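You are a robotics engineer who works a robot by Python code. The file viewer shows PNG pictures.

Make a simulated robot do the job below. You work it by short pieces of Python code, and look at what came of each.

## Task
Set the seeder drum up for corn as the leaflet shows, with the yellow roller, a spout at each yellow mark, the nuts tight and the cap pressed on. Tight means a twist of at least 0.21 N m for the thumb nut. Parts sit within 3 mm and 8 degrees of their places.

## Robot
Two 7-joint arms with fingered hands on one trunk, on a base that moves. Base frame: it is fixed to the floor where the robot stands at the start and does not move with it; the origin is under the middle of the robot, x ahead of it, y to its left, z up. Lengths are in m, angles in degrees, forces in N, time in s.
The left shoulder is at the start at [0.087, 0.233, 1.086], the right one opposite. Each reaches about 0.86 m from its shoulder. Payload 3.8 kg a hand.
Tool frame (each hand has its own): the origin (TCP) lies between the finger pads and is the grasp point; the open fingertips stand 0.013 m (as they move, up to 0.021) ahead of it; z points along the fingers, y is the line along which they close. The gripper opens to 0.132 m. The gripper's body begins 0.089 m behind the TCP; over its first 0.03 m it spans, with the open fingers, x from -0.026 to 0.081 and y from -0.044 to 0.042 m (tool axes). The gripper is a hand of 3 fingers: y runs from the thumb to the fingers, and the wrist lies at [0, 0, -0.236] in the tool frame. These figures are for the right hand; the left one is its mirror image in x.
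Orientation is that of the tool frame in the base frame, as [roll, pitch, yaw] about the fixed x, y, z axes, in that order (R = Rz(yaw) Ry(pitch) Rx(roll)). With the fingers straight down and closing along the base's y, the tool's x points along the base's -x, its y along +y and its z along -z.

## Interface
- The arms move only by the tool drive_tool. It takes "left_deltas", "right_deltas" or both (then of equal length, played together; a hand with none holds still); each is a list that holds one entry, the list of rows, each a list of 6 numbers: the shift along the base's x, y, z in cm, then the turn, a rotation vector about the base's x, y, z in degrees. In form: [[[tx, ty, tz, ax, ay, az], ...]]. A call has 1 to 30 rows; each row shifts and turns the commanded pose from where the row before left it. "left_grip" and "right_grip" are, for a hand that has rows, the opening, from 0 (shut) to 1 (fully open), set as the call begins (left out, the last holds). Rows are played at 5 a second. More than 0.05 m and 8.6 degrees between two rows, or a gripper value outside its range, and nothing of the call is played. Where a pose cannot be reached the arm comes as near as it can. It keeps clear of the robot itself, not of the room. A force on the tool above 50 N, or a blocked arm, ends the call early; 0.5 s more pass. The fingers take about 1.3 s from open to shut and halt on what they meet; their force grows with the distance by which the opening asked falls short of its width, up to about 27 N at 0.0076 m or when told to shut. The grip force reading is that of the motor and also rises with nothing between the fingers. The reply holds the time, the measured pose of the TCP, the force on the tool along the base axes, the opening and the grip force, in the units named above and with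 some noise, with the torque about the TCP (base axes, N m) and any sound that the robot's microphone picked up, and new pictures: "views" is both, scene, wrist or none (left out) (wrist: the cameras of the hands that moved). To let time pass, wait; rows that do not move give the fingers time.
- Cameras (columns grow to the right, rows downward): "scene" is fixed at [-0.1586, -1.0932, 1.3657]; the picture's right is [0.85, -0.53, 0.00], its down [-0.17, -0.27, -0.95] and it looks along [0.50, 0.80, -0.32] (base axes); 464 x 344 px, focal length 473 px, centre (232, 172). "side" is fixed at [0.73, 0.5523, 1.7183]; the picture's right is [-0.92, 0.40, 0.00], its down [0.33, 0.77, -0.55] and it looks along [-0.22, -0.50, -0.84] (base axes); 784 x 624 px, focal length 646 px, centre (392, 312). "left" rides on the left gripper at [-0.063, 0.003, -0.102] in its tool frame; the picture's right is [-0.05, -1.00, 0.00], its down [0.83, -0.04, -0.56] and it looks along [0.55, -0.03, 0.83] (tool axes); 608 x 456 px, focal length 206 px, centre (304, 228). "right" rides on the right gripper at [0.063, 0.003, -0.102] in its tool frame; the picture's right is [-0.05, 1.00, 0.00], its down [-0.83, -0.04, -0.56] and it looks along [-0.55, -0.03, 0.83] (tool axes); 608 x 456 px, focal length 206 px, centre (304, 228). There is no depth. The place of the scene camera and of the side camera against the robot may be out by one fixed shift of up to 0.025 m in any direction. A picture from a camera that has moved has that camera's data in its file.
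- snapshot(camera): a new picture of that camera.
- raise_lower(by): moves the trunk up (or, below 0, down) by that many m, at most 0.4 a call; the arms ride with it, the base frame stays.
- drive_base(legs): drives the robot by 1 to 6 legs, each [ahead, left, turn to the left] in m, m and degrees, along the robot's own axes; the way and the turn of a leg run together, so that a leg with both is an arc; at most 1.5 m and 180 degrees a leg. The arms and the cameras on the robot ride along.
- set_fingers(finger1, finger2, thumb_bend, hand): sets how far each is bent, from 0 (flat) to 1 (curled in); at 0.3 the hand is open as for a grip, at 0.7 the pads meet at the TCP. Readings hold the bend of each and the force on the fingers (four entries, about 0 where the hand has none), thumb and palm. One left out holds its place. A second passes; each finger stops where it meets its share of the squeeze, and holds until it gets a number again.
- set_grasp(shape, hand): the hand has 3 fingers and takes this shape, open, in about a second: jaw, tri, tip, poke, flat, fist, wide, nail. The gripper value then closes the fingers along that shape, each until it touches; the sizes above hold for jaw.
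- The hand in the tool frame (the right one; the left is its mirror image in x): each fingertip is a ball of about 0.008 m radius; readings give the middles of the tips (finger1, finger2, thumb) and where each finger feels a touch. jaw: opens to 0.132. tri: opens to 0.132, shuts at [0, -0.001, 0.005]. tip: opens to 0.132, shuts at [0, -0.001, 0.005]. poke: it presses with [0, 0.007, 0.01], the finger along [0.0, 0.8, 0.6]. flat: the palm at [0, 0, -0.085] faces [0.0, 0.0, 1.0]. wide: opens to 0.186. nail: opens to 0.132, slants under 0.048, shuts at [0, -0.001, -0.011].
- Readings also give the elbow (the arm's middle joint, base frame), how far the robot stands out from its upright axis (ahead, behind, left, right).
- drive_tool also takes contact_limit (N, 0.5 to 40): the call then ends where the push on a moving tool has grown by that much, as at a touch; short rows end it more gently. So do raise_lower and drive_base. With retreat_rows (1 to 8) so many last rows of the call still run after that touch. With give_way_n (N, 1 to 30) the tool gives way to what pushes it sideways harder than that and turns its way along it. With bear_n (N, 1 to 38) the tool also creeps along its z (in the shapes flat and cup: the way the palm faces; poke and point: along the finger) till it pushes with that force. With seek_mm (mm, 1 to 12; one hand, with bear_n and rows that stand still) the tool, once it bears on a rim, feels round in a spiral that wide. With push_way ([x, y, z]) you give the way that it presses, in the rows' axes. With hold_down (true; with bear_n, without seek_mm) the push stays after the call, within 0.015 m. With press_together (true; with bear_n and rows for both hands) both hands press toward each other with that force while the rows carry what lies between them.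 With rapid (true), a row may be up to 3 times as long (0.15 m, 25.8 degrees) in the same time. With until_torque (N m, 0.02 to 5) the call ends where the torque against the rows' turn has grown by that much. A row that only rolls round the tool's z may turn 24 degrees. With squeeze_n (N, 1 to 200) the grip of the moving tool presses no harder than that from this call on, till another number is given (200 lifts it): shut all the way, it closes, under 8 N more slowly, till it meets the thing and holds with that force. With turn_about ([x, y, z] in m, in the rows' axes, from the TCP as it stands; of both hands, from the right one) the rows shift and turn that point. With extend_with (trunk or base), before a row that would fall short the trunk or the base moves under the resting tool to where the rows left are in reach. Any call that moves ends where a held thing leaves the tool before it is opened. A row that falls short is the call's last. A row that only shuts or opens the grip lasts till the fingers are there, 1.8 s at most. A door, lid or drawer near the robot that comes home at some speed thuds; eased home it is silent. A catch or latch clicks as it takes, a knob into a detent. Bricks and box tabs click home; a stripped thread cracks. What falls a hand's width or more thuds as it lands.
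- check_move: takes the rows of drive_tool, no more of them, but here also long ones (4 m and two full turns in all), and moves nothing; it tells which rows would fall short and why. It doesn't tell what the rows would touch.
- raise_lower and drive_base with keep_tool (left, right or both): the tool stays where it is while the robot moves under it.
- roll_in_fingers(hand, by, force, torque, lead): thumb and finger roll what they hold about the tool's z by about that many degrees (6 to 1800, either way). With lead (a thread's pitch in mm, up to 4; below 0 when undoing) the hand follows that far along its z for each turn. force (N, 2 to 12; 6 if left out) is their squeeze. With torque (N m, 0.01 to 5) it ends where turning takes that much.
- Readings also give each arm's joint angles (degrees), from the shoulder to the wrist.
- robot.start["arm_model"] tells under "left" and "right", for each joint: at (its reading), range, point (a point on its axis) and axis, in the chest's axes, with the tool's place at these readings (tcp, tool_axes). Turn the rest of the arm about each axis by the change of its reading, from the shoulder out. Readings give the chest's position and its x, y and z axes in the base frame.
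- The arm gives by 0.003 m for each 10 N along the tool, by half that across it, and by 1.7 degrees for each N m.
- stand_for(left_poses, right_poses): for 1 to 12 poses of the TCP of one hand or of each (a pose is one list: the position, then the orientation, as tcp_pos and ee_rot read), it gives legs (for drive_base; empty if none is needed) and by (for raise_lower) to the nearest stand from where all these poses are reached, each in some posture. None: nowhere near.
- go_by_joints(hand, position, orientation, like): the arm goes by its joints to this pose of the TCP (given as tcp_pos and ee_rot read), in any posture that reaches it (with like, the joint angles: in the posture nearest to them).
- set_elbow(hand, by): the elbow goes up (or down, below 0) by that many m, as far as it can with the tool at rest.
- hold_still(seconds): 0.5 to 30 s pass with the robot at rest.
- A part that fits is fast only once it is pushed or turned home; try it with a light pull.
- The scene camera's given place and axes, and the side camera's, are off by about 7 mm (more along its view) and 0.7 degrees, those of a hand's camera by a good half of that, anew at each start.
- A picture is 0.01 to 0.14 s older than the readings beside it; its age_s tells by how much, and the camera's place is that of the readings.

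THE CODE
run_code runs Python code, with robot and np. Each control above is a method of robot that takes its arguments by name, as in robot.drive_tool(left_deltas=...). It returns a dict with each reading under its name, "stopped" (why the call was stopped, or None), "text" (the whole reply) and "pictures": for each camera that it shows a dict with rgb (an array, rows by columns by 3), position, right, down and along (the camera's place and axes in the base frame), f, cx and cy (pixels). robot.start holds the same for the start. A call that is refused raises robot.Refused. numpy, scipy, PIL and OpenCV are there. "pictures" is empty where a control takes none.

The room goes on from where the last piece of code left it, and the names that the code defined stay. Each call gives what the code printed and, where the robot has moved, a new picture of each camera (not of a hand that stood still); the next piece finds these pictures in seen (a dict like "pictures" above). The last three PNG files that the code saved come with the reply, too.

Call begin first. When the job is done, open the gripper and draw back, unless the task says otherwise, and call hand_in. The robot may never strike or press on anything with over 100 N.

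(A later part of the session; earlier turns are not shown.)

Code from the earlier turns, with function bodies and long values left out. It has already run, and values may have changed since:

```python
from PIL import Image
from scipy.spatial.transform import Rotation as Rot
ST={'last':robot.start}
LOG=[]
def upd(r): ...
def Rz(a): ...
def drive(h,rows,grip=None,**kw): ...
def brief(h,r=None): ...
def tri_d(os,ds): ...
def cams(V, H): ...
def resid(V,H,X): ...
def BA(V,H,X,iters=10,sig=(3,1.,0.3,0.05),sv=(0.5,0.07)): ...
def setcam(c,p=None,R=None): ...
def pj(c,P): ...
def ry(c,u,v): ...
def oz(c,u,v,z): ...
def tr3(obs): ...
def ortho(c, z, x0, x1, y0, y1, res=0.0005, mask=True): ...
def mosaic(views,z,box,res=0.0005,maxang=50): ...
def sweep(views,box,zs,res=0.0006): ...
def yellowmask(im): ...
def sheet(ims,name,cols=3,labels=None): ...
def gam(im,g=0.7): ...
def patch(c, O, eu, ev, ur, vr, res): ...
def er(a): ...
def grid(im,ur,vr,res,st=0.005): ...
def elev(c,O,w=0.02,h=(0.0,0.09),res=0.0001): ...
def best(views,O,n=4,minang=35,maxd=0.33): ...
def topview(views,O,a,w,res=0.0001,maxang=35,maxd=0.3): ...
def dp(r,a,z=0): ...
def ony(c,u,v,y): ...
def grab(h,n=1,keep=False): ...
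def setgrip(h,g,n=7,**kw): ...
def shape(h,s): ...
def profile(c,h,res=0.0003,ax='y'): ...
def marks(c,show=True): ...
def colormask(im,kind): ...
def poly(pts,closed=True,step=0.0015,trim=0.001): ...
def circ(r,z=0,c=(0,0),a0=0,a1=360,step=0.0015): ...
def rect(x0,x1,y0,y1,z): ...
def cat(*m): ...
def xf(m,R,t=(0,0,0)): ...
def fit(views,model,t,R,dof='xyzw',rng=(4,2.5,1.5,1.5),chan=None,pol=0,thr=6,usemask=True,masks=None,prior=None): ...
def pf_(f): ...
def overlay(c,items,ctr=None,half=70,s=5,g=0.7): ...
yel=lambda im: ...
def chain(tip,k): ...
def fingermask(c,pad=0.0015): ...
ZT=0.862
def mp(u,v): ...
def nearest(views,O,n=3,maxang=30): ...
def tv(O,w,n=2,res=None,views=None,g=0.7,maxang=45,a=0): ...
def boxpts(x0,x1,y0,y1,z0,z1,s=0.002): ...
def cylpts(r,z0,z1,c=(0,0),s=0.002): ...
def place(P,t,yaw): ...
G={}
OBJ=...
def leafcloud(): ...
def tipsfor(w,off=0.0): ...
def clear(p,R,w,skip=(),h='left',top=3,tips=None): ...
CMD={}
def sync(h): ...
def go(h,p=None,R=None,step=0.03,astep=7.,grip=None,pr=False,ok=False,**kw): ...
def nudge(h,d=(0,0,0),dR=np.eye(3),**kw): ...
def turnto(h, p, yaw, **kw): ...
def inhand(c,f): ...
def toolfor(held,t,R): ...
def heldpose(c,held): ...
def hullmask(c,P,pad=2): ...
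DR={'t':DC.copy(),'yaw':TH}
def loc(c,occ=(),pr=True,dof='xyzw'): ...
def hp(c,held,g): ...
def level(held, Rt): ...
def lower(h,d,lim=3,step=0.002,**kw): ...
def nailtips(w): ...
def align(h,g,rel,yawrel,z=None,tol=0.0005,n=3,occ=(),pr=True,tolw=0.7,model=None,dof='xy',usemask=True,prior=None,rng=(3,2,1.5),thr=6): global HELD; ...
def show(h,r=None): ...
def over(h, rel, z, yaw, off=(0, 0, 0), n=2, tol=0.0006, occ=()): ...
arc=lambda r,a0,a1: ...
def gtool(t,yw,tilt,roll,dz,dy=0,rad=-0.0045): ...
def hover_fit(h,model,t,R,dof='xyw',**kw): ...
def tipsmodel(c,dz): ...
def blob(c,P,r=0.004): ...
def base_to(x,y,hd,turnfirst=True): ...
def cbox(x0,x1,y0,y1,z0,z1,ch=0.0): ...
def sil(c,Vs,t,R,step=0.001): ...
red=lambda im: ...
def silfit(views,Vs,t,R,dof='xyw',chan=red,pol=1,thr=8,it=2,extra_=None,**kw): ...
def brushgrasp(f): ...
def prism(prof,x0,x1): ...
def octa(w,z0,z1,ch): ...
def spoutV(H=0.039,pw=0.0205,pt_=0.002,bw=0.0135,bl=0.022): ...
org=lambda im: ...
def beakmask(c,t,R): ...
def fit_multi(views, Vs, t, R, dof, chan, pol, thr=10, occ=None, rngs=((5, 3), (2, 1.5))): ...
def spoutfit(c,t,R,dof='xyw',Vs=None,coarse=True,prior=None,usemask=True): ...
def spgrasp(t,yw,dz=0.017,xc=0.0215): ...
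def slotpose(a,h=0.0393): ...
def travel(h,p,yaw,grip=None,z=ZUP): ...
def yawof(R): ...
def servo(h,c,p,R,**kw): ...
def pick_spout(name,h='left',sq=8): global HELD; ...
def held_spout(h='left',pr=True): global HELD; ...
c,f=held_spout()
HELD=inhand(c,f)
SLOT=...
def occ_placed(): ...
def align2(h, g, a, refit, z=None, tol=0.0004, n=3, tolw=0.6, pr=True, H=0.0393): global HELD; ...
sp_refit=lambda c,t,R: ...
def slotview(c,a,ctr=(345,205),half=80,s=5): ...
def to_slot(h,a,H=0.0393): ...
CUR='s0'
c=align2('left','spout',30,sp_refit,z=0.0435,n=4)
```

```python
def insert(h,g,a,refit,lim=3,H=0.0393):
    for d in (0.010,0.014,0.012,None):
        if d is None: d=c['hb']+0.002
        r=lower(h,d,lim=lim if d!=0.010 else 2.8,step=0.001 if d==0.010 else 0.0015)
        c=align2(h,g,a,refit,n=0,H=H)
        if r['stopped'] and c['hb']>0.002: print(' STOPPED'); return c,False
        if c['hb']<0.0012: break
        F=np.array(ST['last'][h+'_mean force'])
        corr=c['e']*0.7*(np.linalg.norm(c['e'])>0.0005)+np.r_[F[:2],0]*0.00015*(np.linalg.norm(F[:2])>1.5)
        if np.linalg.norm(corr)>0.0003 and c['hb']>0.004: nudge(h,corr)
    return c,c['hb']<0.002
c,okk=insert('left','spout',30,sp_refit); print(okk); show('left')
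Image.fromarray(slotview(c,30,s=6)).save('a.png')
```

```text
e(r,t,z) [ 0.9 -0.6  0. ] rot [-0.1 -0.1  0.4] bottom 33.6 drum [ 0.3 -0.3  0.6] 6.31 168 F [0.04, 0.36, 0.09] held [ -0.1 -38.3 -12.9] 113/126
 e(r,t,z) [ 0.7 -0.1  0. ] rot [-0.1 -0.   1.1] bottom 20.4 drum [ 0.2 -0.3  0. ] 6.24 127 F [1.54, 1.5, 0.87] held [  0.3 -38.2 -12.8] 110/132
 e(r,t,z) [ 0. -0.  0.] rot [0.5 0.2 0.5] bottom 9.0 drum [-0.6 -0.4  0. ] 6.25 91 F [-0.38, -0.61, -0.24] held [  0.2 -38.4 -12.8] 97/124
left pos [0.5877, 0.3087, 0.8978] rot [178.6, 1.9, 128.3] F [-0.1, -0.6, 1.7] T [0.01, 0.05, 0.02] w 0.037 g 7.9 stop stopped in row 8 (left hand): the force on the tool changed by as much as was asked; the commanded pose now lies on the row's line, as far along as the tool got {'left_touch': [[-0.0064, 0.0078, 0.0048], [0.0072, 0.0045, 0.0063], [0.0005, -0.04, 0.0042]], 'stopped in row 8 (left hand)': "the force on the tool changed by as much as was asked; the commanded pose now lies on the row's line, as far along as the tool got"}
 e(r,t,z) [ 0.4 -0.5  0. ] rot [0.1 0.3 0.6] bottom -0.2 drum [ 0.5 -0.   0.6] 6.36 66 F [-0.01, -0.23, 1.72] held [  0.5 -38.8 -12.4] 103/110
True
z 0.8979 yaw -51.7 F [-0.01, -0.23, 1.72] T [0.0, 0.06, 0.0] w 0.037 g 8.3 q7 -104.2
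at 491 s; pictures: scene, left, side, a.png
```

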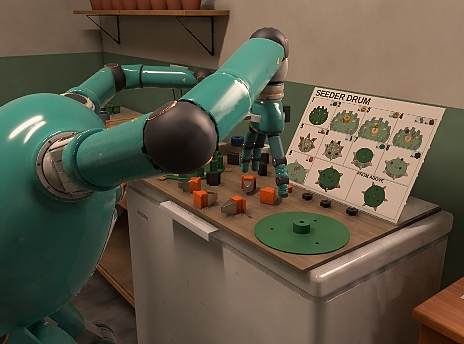

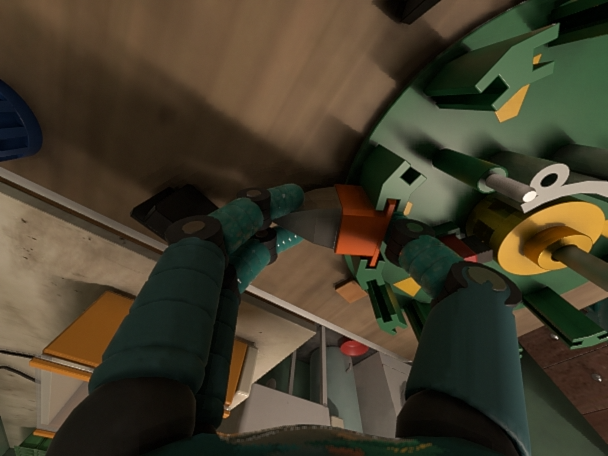

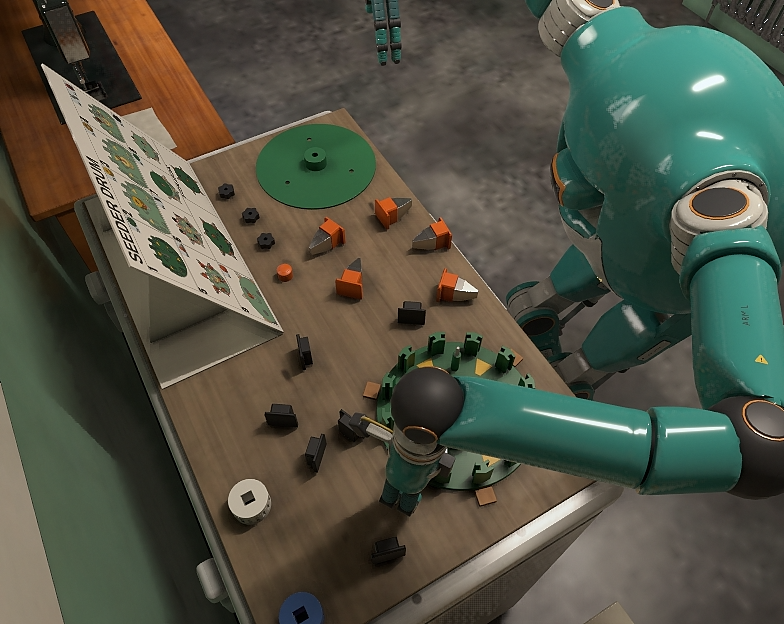

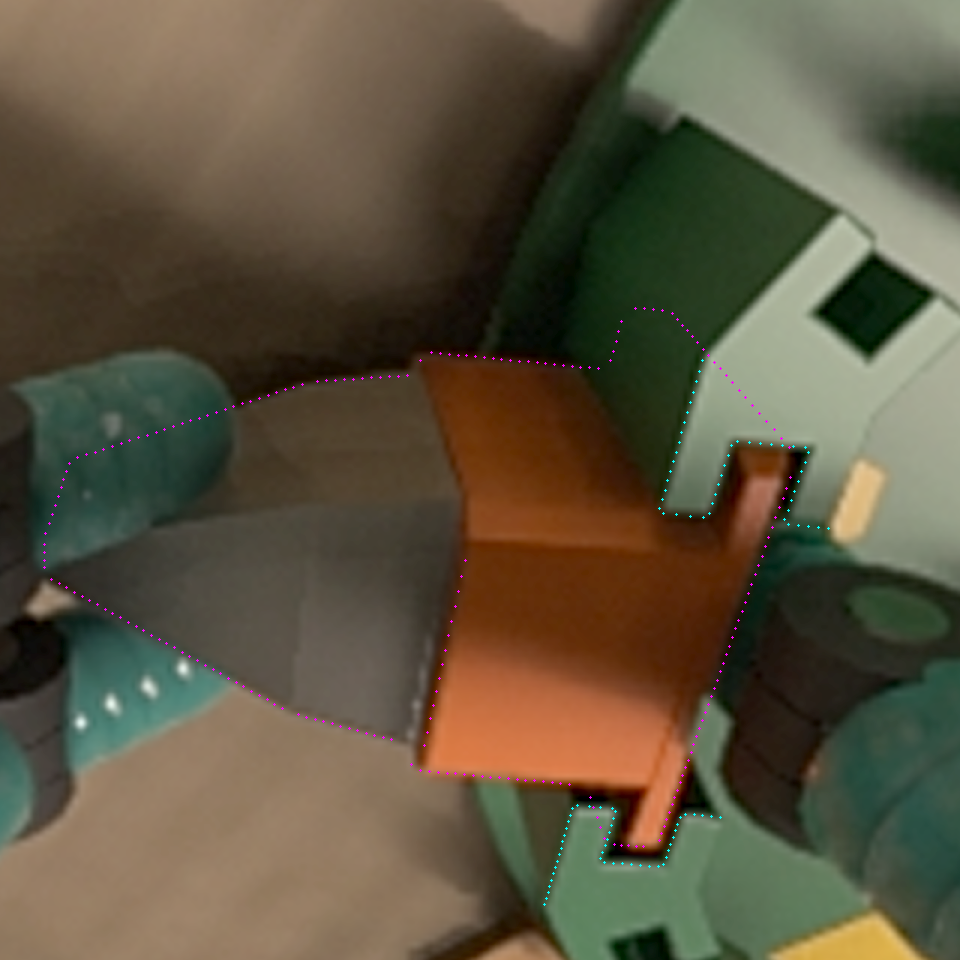

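```python
def release(h,df=0.08,dt=0.035):
    b=ST['last'][h+'_bend']; fb=min(b[0],b[1])-df
    r=upd(robot.set_fingers(finger1=fb,finger2=fb,thumb_bend=b[2]-dt,hand=h)); show(h); print(r[h+'_fingertips'],r[h+'_finger forces'],r.get(h+'_touch'))
    return r
def leave(h,a,g,name,H=0.0393):
    r=nudge(h,[0,0,0.03],step=0.005,contact_limit=4); assert not r['stopped']
    nudge(h,[0,0,0.02],step=0.01)
    t,yw=slotpose(a,H); OBJ[name]=(g,t,yw)
    c=grab(h); fd=loc(c,occ_placed()); T=fd['t']+fd['R']@(0.098*er(a))+[0,0,H]; Rs=fd['R']@Rz(a)
    f=(spoutfit if g=='spout' else blankfit)(c,T,Rs,dof='xyzw',coarse=False); print(' seated d(r,t,z)',(Rs.T@(f['t']-T)*1000).round(1),pf_(f))
    return overlay(c,[(f['M'],f['t'],f['R']),(SLOT,fd['t'],Rs)],ctr=pj(c,T+Rs@[0.01,0,-0.01]),half=60,s=5)
release('left'); im=leave('left',30,'spout','s0'); Image.fromarray(im).save('a.png')
```

```text
z 0.8974 yaw -51.7 F [0.08, 0.05, 0.16] T [-0.01, 0.05, 0.02] w 0.058 g 0.1 q7 -104.2  
[[-0.0118, 0.0175, 0.0048], [0.012, 0.0148, 0.0058], [-0.0004, -0.0555, 0.004]] [0.1, 0.1, 0.0, 0.1, 0.0, 0.0] None
 drum d [-0.2 -0.5  0.7] yaw 6.34 n 196 / 203 sd [0.14 0.08 0.15 0.05]
 seated d(r,t,z) [ 0.2  0.3 -1.6] t [0.5563 0.2841 0.9084] yaw 37.04 tilt [0. 0.] n 140/145 rms 0.29 sd [0.16 0.13 0.35 0.22]
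at 496 s; pictures: scene, left, side, a.png
```

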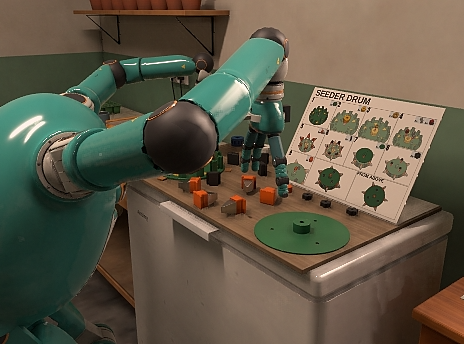

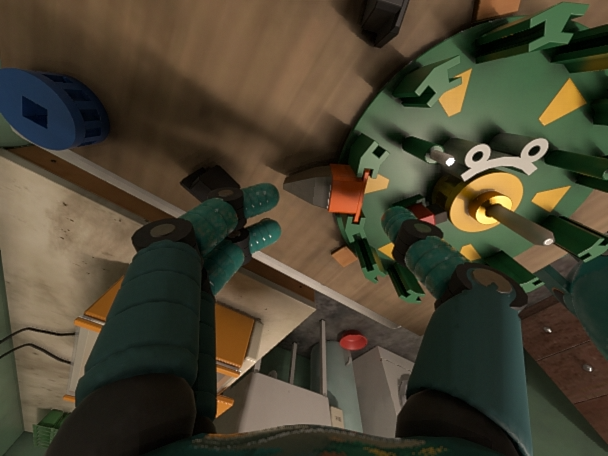

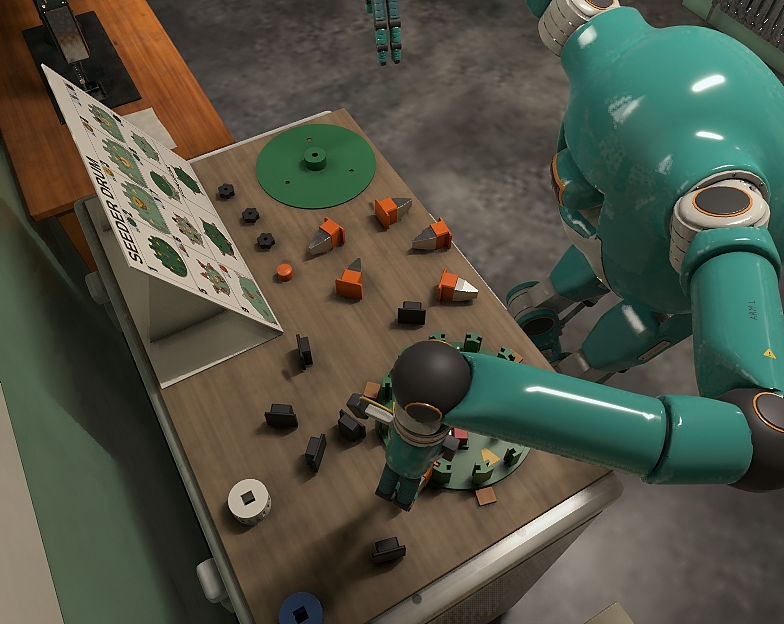

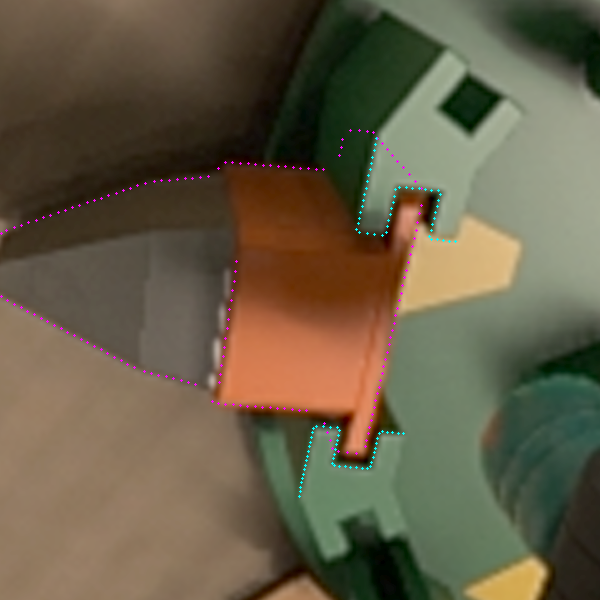

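```python
def pick_spout(name,h='left',sq=8,wc=0.028):
    global HELD,CUR
    CUR=name
    g,t,yw=OBJ[name]; t=np.r_[t[:2],ZT+0.0393]; p,R=spgrasp(t,yw); print(' clear',clear(p,R,0.064,[name],h=h))
    travel(h,p,yawof(R),grip=0.064/0.132); go(h,p+[0,0,0.045],step=0.02)
    c=grab(h); f=spoutfit(c,t,Rz(yw)); print(' hover',pf_(f),((f['t']-t)*1000).round(1),c['q'])
    Image.fromarray(overlay(c,[(f['M'],f['t'],f['R'])],ctr=(305,200),half=90,s=4)).save('a.png')
    assert f['n']>0.65*f['N'] and f['n']>80, 'poor fit'
    p,R=spgrasp(f['t'],f['yaw']); servo(h,c,p+[0,0,0.012],R,step=0.01)
    c=grab(h); f=spoutfit(c,f['t'],f['R'],coarse=False); p,R=spgrasp(f['t'],f['yaw']); print(' near',pf_(f),((p-c['pf'])*1000).round(1))
    r=servo(h,c,p,R,step=0.003,contact_limit=3); assert not r['stopped']
    c=grab(h); f=spoutfit(c,f['t'],f['R'],coarse=False); p,R=spgrasp(f['t'],f['yaw']); print(' at',pf_(f),((p-c['pf'])*1000).round(1))
    print(' 6dof on table',pf_(spoutfit(c,f['t'],f['R'],dof='xyzuvw',coarse=False,prior=[2,2,1,3,3,3])))
    if np.linalg.norm((p-c['pf'])[:2])>0.0012: servo(h,c,p,R); c['pf']=p
    HELD=inhand(c,f)
    r=drive(h,[[0]*6]*10,wc/0.132,squeeze_n=sq); show(h); print(r.get(h+'_touch'),r[h+'_fingertips'],r[h+'_finger forces'])
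    assert r[h+'_finger forces'][4]>3
    c,f=held_spout(h); HELD=inhand(c,f)
    im0=overlay(c,[(f['M'],f['t'],f['R'])],ctr=(320,220),half=75,s=4)
    nudge(h,[0,0,0.05],step=0.01); show(h)
    c,f=held_spout(h); HELD=inhand(c,f); print(ST['last'][h+'_finger forces'])
    sheet([im0,overlay(c,[(f['M'],f['t'],f['R'])],ctr=(320,220),half=75,s=4)],'a.png',2)
    assert f['n']>0.6*f['N'] and f['n']>70
    return c,f
c,f=pick_spout('s3')
```

```text
clear [(45.1, 'b5', 'f2.0'), (64.8, 'drum', 'f0.0'), (67.4, 's4', 'f2.0')]
 hover t [0.4076 0.0299 0.9013] yaw 139.50 tilt [0. 0.] n 129/170 rms 0.44 sd [0.12 0.12 0.31] [0.1 0.8 0. ] [125.3, 65.9, -76.1, 127.3, -72.0, 87.4, 59.4]
 near t [0.4077 0.029  0.9013] yaw 139.29 tilt [0. 0.] n 117/187 rms 0.47 sd [0.08 0.12 0.25] [  0.3  -0.9 -11.7]
 at t [0.4073 0.0291 0.9013] yaw 139.83 tilt [0. 0.] n 131/171 rms 0.26 sd [0.07 0.08 0.16] [-0.7 -0.1  0.2]
 6dof on table t [0.4076 0.0301 0.9022] yaw 139.85 tilt [-1.   3.2] n 181/195 rms 0.36 sd [0.18 0.28 0.27 0.4  0.47 0.21]
z 0.8890 yaw 49.6 F [0.08, 0.04, 0.14] T [0.03, 0.03, -0.01] w 0.0418 g 8.2 q7 60.0  
[[-0.006, 0.0269, 0.0052], [0.0058, 0.0272, 0.0053], [-0.0002, -0.0227, 0.0036]] [[-0.0116, 0.0295, 0.005], [0.0115, 0.0289, 0.0054], [0.0003, -0.0302, 0.0042]] [4.1, 4.3, 0.0, 0.1, 6.7, 0.1]
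 held t [0.4074 0.0311 0.903 ] yaw 138.64 tilt [-0.7  3.8] n 130/148 rms 0.30 sd [0.18 0.3  0.27 0.41 0.49 0.26] [-0.0011 -0.0199 -0.014 ] [[-0.0116, 0.0295, 0.005], [0.0115, 0.0289, 0.0054], [0.0003, -0.0302, 0.0042]] [[-0.0059, 0.0273, 0.0047], [0.0052, 0.0267, 0.0044], [0.0004, -0.0222, 0.0036]]
z 0.9393 yaw 49.6 F [-0.1, 0.2, -0.9] T [0.03, -0.02, 0.02] w 0.0418 g 7.8 q7 58.4  
 held t [0.4061 0.0315 0.9531] yaw 138.53 tilt [-0.2  3.8] n 130/155 rms 0.32 sd [0.17 0.27 0.24 0.36 0.4  0.23] [-0.0009 -0.0198 -0.0135] [[-0.0116, 0.0295, 0.005], [0.0115, 0.0289, 0.0054], [0.0003, -0.0302, 0.0042]] [[-0.0067, 0.0271, 0.0045], [0.0059, 0.0275, 0.0047], [0.0001, -0.0231, 0.0037]]
[4.2, 4.3, 0.0, 0.0, 6.7, 0.1]
at 511 s; pictures: scene, left, side, a.png
```

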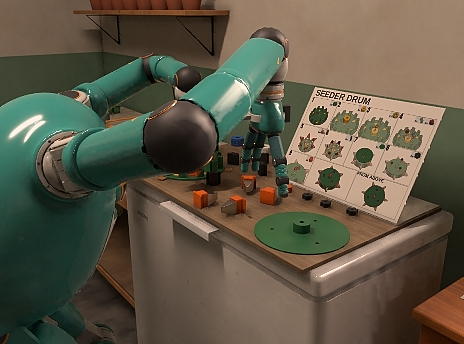

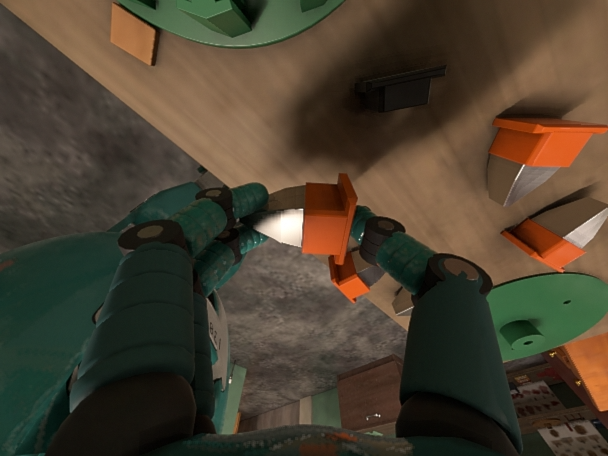

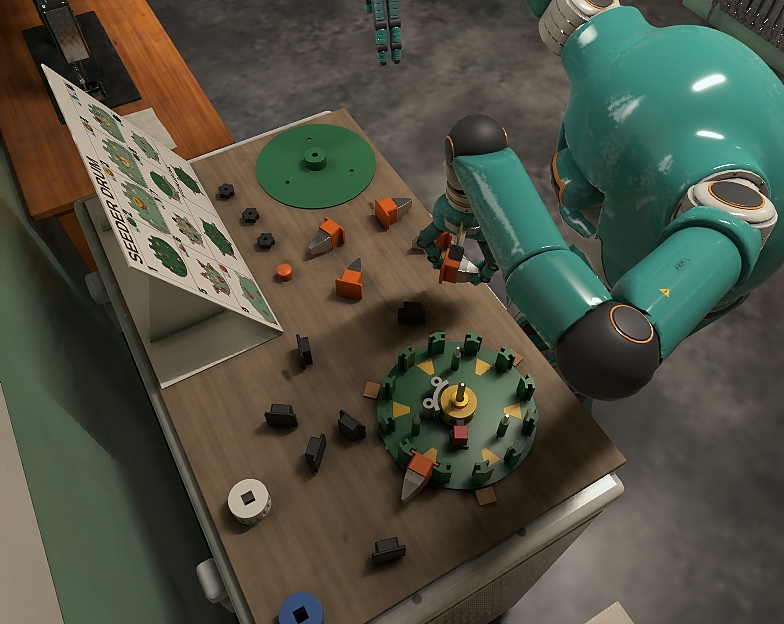

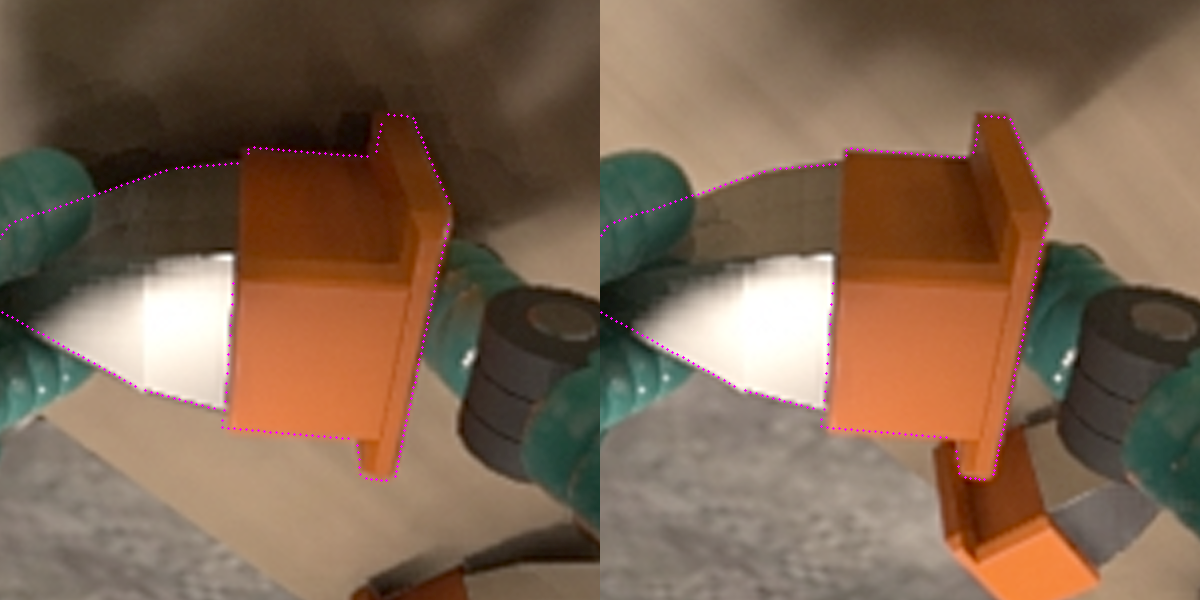

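```python
def put_spout(a,h='left'):
    to_slot(h,a)
    c=align2(h,'spout',a,sp_refit,z=0.0435,n=4); im0=slotview(c,a,ctr=(325,205),s=4)
    assert np.linalg.norm(c['e'][:2])<0.0011
    c,okk=insert(h,'spout',a,sp_refit); show(h); im1=slotview(c,a,ctr=(325,205),s=4)
    if okk:
        release(h); im1=leave(h,a,'spout',CUR)
    sheet([im0,im1],'b.png',2); return okk
print(put_spout(150))
```

```text
clear [(6.4, 'drum', 'f2.0'), (42.2, 'roller', 'f2.1'), (49.2, 'nut', 'f2.1')]
 q [112.8, 113.2, -70.0, 139.5, -67.6, 92.2, 40.9]
 e(r,t,z) [ 1.1 -0.2 -3.1] rot [ 0.3 -0.   0.1] bottom 46.6 drum [ 0.1 -0.1 -0.6] 6.28 173 F [-0.05, -0.25, -0.56] held [ -1.  -19.8 -13.5] 122/151
 e(r,t,z) [0.1 0.1 0. ] rot [ 0.1 -0.1 -0.1] bottom 43.5 drum [ 0.2  0.5 -0.2] 6.4 160 F [0.12, 0.27, -0.44] held [ -1.1 -19.9 -13.5] 122/152
left pos [0.3694, 0.2733, 0.9329] rot [177.5, 2.7, -112.8] F [0.5, -0.5, 0.5] T [-0.01, -0.02, -0.03] w 0.0415 g 8.1 stop stopped in row 11 (left hand): the force on the tool changed by as much as was asked; the commanded pose now lies on the row's line, as far along as the tool got {'left_touch': [[-0.0061, 0.0273, 0.0061], [0.0061, 0.026, 0.0042], [-0.0001, -0.0228, 0.0041]], 'stopped in row 11 (left hand)': "the force on the tool changed by as much as was asked; the commanded pose now lies on the row's line, as far along as the tool got"}
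 e(r,t,z) [-0.4  0.1  0. ] rot [ 0.2 -0.4  0.1] bottom 36.3 drum [ 0.6 -0.3 -0.1] 6.34 161 F [1.52, -0.98, 0.57] held [ -1.2 -20.1 -13.4] 109/140
 STOPPED
z 0.9330 yaw 67.1 F [1.52, -0.98, 0.57] T [-0.01, -0.05, -0.02] w 0.0414 g 7.9 q7 40.8  
False
at 520 s; pictures: scene, left, side, b.png
```

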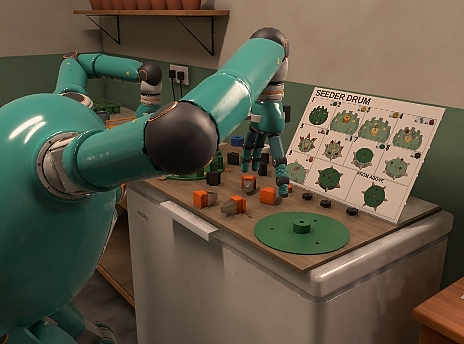

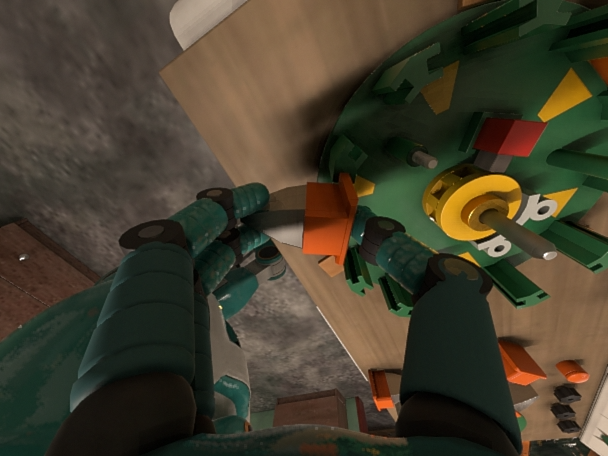

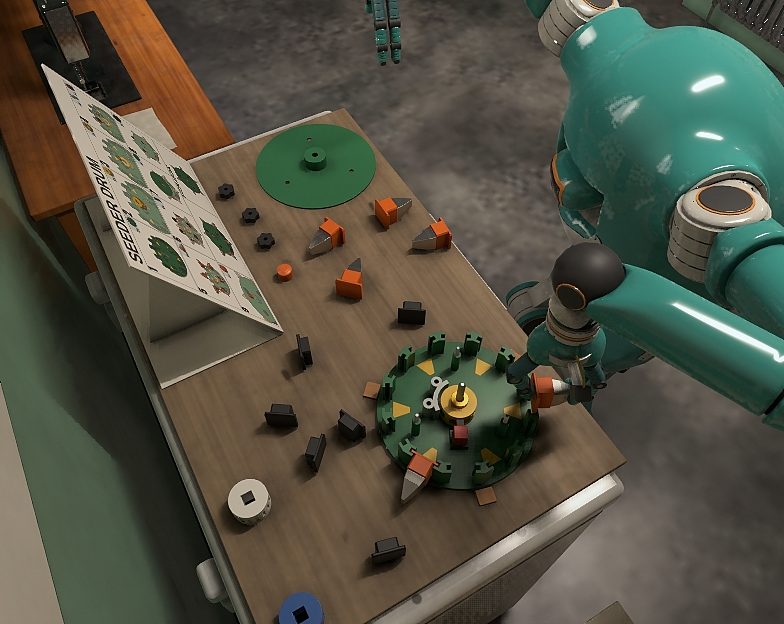

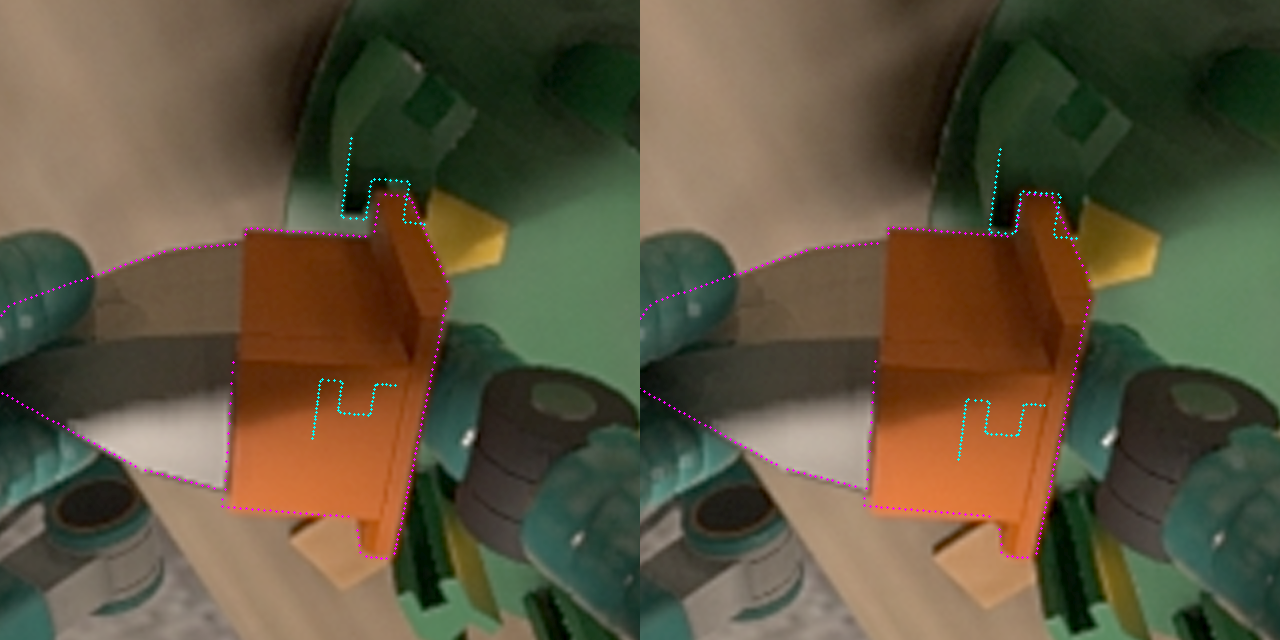

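```python
def insert(h,g,a,refit,H=0.0393,c=None):
    stops=0
    if c is None: c=align2(h,g,a,refit,n=0,H=H,pr=False)
    for it in range(12):
        hb=c['hb']
        if hb<0.0012: break
        F=np.array(ST['last'][h+'_mean force']); Fl=np.r_[F[:2],0]
        if it or hb<0.04:
            corr=c['e']*0.6*(np.linalg.norm(c['e'])>0.0005)+(Fl*0.0003 if np.linalg.norm(Fl)>1.0 else 0)
            if np.linalg.norm(corr)>0.001: corr*=0.001/np.linalg.norm(corr)
            if np.linalg.norm(corr)>0.0003 and hb>0.004: nudge(h,corr)
        d=0.010 if hb>0.038 else (0.014 if hb>0.018 else hb+0.002)
        r=nudge(h,[0,0,-d],step=0.001 if hb>0.038 else 0.0015,contact_limit=3 if hb>0.038 else 4)
        c=align2(h,g,a,refit,n=0,H=H)
        if r['stopped'] and c['hb']>0.002:
            stops+=1
            if stops>3 or (c['hb']>0.0375 and np.linalg.norm(ST['last'][h+'_mean force'][:2])<1): print(' STOPPED'); return c,False
        elif r['stopped']: break
    return c,c['hb']<0.002
_brief=brief
def brief(h,r=None):
    r=r or ST['last']; print(' [%s]'%h,end=' '); print(r[h+'_tcp_pos'],end=' '); show(h,r)
c,okk=insert('left','spout',150,sp_refit); show('left'); im1=slotview(c,150,ctr=(325,205),s=4)
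if okk: release('left'); im1=leave('left',150,'spout',CUR)
Image.fromarray(im1).save('a.png')
```

```text
e(r,t,z) [ 0.6 -0.4  0. ] rot [ 0.2 -0.8  0.7] bottom 20.2 drum [-0.3  1.2  0.1] 6.43 134 F [-0.12, -0.46, -0.6] held [ -0.4 -19.9 -13.2] 104/130
 e(r,t,z) [ 0.9 -0.3  0. ] rot [ 0.3 -0.8  0.8] bottom 6.7 drum [-0.5  0.5  0.1] 6.34 115 F [-0.24, -0.9, 0.15] held [ -0.3 -19.9 -13.5] 107/123
 e(r,t,z) [0.8 0.  0. ] rot [ 0.2 -1.   0.7] bottom -0.7 drum [0.  1.  0.5] 6.28 97 F [2.14, -1.22, 2.83] held [ -0.1 -20.6 -13.6] 105/121
z 0.8967 yaw 67.1 F [2.14, -1.22, 2.83] T [-0.05, -0.1, -0.07] w 0.0413 g 7.8 q7 41.4  
z 0.8968 yaw 67.2 F [0.35, -0.04, 0.41] T [0.02, -0.02, 0.02] w 0.0637 g 0.0 q7 41.5  
[[-0.0129, 0.0413, 0.0059], [0.0121, 0.0396, 0.005], [0.0, -0.037, 0.0042]] [0.1, 0.1, 0.1, 0.1, 0.0, 0.0] None
 drum d [-0.  0.  0.] yaw 6.35 n 185 / 192 sd [0.14 0.1  0.16 0.05]
 seated d(r,t,z) [ 0.8  0.3 -2.8] t [0.3869 0.2655 0.9066] yaw 156.17 tilt [0. 0.] n 142/149 rms 0.32 sd [0.11 0.22 0.42 0.25]
at 534 s; pictures: scene, left, side, a.png
```

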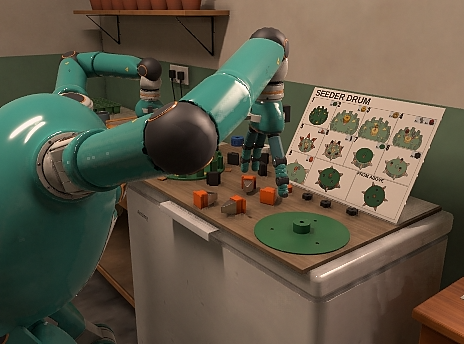

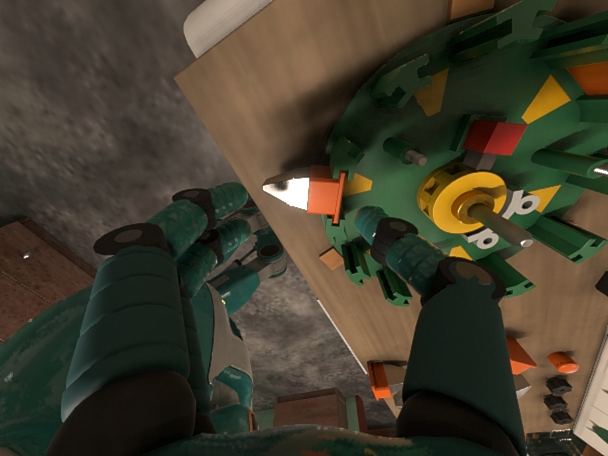

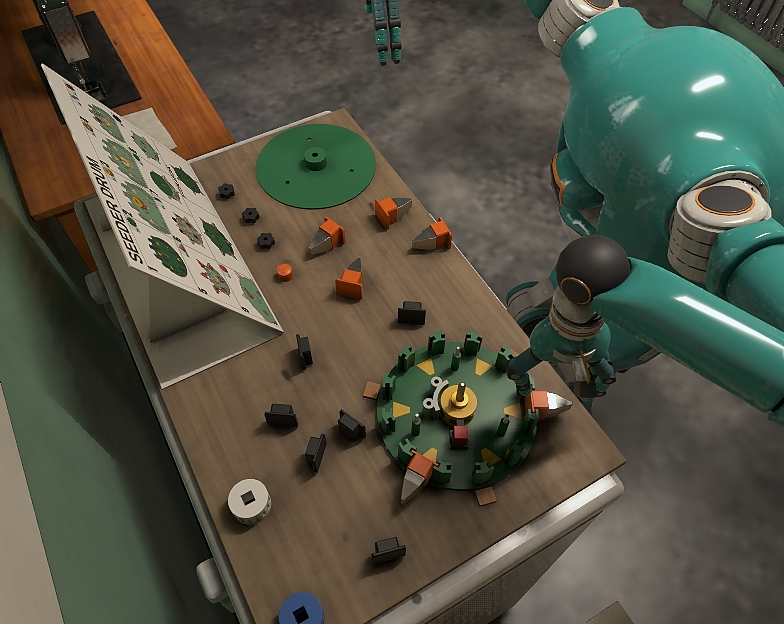

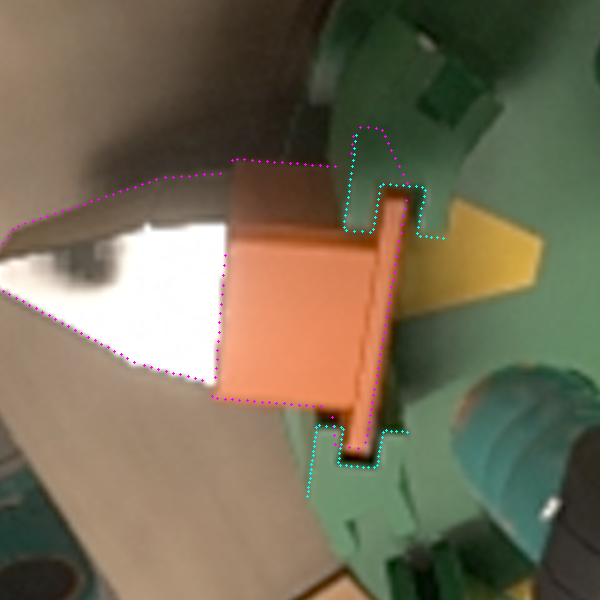

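```python
def put_spout(a,h='left'):
    to_slot(h,a)
    c=align2(h,'spout',a,sp_refit,z=0.0435,n=4); im0=slotview(c,a,ctr=(325,205),s=4)
    Image.fromarray(im0).save('b.png')
    assert np.linalg.norm(c['e'][:2])<0.0011
    c,okk=insert(h,'spout',a,sp_refit,c=c); show(h); im1=slotview(c,a,ctr=(325,205),s=4)
    if okk:
        release(h); im1=leave(h,a,'spout',CUR)
    sheet([im0,im1],'b.png',2); return okk
c,f=pick_spout('s4'); print(put_spout(90))
```

```text
clear [(37.1, 's5', 'f0.1'), (64.5, 's1', 'f1.1'), (80.1, 's2', 'f0.1')]
 hover t [ 0.3566 -0.0656  0.9013] yaw -0.32 tilt [0. 0.] n 145/159 rms 0.32 sd [0.07 0.16 0.25] [ 0.3 -0.3  0. ] [118.4, 42.6, -65.9, 113.8, -78.8, 96.5, -71.3]
 near t [ 0.3558 -0.0663  0.9013] yaw -0.45 tilt [0. 0.] n 165/195 rms 0.40 sd [0.06 0.11 0.21] [ -0.9  -0.8 -11.7]
 at t [ 0.3559 -0.065   0.9013] yaw -0.29 tilt [0. 0.] n 153/191 rms 0.42 sd [0.06 0.11 0.21] [ 0.6  1.7 -0.8]
 6dof on table t [ 0.3559 -0.0647  0.9006] yaw -0.72 tilt [ 0.6 -0.8] n 183/192 rms 0.32 sd [0.08 0.27 0.24 0.42 0.28 0.18]
z 0.8898 yaw -90.7 F [0.07, -0.02, 0.09] T [0.0, -0.01, -0.03] w 0.0435 g 8.2 q7 -71.4  
[[-0.0053, 0.0267, 0.0059], [0.0062, 0.0263, 0.0049], [0.0008, -0.0222, 0.004]] [[-0.0124, 0.028, 0.0045], [0.0121, 0.0292, 0.0051], [0.0003, -0.0302, 0.0038]] [3.7, 3.8, 0.1, 0.0, 6.1, 0.0]
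 held t [ 0.3587 -0.0652  0.9013] yaw -1.69 tilt [ 0.4 -0.8] n 141/147 rms 0.30 sd [0.09 0.35 0.29 0.52 0.33 0.25] [-0.0002 -0.0203 -0.0115] [[-0.0124, 0.028, 0.0045], [0.0121, 0.0292, 0.0051], [0.0003, -0.0302, 0.0038]] [[-0.0058, 0.0269, 0.0047], [0.0073, 0.0269, 0.005], [-0.0001, -0.022, 0.0046]]
z 0.9396 yaw -90.7 F [-0.7, -0.2, -0.9] T [-0.02, 0.02, -0.01] w 0.0432 g 8.2 q7 -71.7  
 held t [ 0.358  -0.0665  0.9513] yaw -1.66 tilt [ 0.5 -1.5] n 144/148 rms 0.32 sd [0.1  0.31 0.27 0.47 0.29 0.25] [-0.0005 -0.0202 -0.0117] [[-0.0124, 0.028, 0.0045], [0.0121, 0.0292, 0.0051], [0.0003, -0.0302, 0.0038]] [[-0.0065, 0.0268, 0.0053], [0.0059, 0.0266, 0.0051], [-0.0002, -0.0237, 0.0034]]
[3.9, 3.9, 0.1, 0.0, 6.1, 0.1]
 clear [(6.3, 'drum', 'f2.0'), (25.7, 'brush', 'f2.1'), (44.1, 'roller', 'f2.1')]
 q [103.0, 114.7, -68.2, 118.7, -72.5, 88.7, -41.6]
 e(r,t,z) [-1.4 -1.1 -3.2] rot [-0.6 -0.6 -0.6] bottom 46.7 drum [ 0.4 -0.4 -0. ] 6.3 163 F [-0.35, 0.07, -0.56] held [ -0.7 -19.9 -11.4] 141/147
 e(r,t,z) [ 0.  -0.1 -0. ] rot [-0.3  0.2  0.1] bottom 43.5 drum [-0.2 -0.7 -0.5] 6.3 162 F [-0.28, 0.03, -0.32] held [ -0.8 -19.9 -11.5] 136/146
 e(r,t,z) [ 0.3 -0.5  0. ] rot [-0.3 -0.  -0. ] bottom 34.0 drum [-0.1  0.5  0.1] 6.28 152 F [0.3, -0.05, -0.19] held [ -0.8 -19.7 -11.5] 123/144
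 e(r,t,z) [ 0.2 -0.3  0. ] rot [-0.4 -0.1  0.3] bottom 19.8 drum [0.8 0.1 0.1] 6.36 123 F [-0.41, 0.61, -0.21] held [ -0.8 -19.4 -11.3] 114/137
 e(r,t,z) [ 0.3 -0.5  0. ] rot [-0.3  0.   0.9] bottom 5.3 drum [0.5 0.5 0.1] 6.44 103 F [0.02, -0.02, -0.28] held [ -0.6 -19.3 -11.4] 114/129
 e(r,t,z) [ 0.7 -0.6  0. ] rot [-0.6 -0.1  0.5] bottom -1.9 drum [1.2 1.4 0.1] 6.37 93 F [0.04, -0.06, 0.64] held [ -0.5 -19.4 -11.2] 105/116
z 0.8971 yaw 6.8 F [0.04, -0.06, 0.64] T [0.0, 0.05, -0.03] w 0.0426 g 7.5 q7 -40.6  
z 0.8969 yaw 6.9 F [-0.16, 0.11, 0.05] T [0.01, 0.01, 0.0] w 0.0648 g 0.1 q7 -40.6  
[[-0.0116, 0.0425, 0.0047], [0.0117, 0.0434, 0.0056], [0.0001, -0.0357, 0.0037]] [0.0, 0.0, 0.1, 0.0, 0.0, 0.1] None
 drum d [-0.5 -0.8 -0.8] yaw 6.3 n 173 / 181 sd [0.06 0.14 0.16 0.04]
 seated d(r,t,z) [ 0.9  0.4 -3.9] t [0.4658 0.3236 0.9046] yaw 96.64 tilt [0. 0.] n 127/146 rms 0.29 sd [0.21 0.09 0.39 0.24]
True
at 575 s; pictures: scene, left, side, a.png, b.png
```

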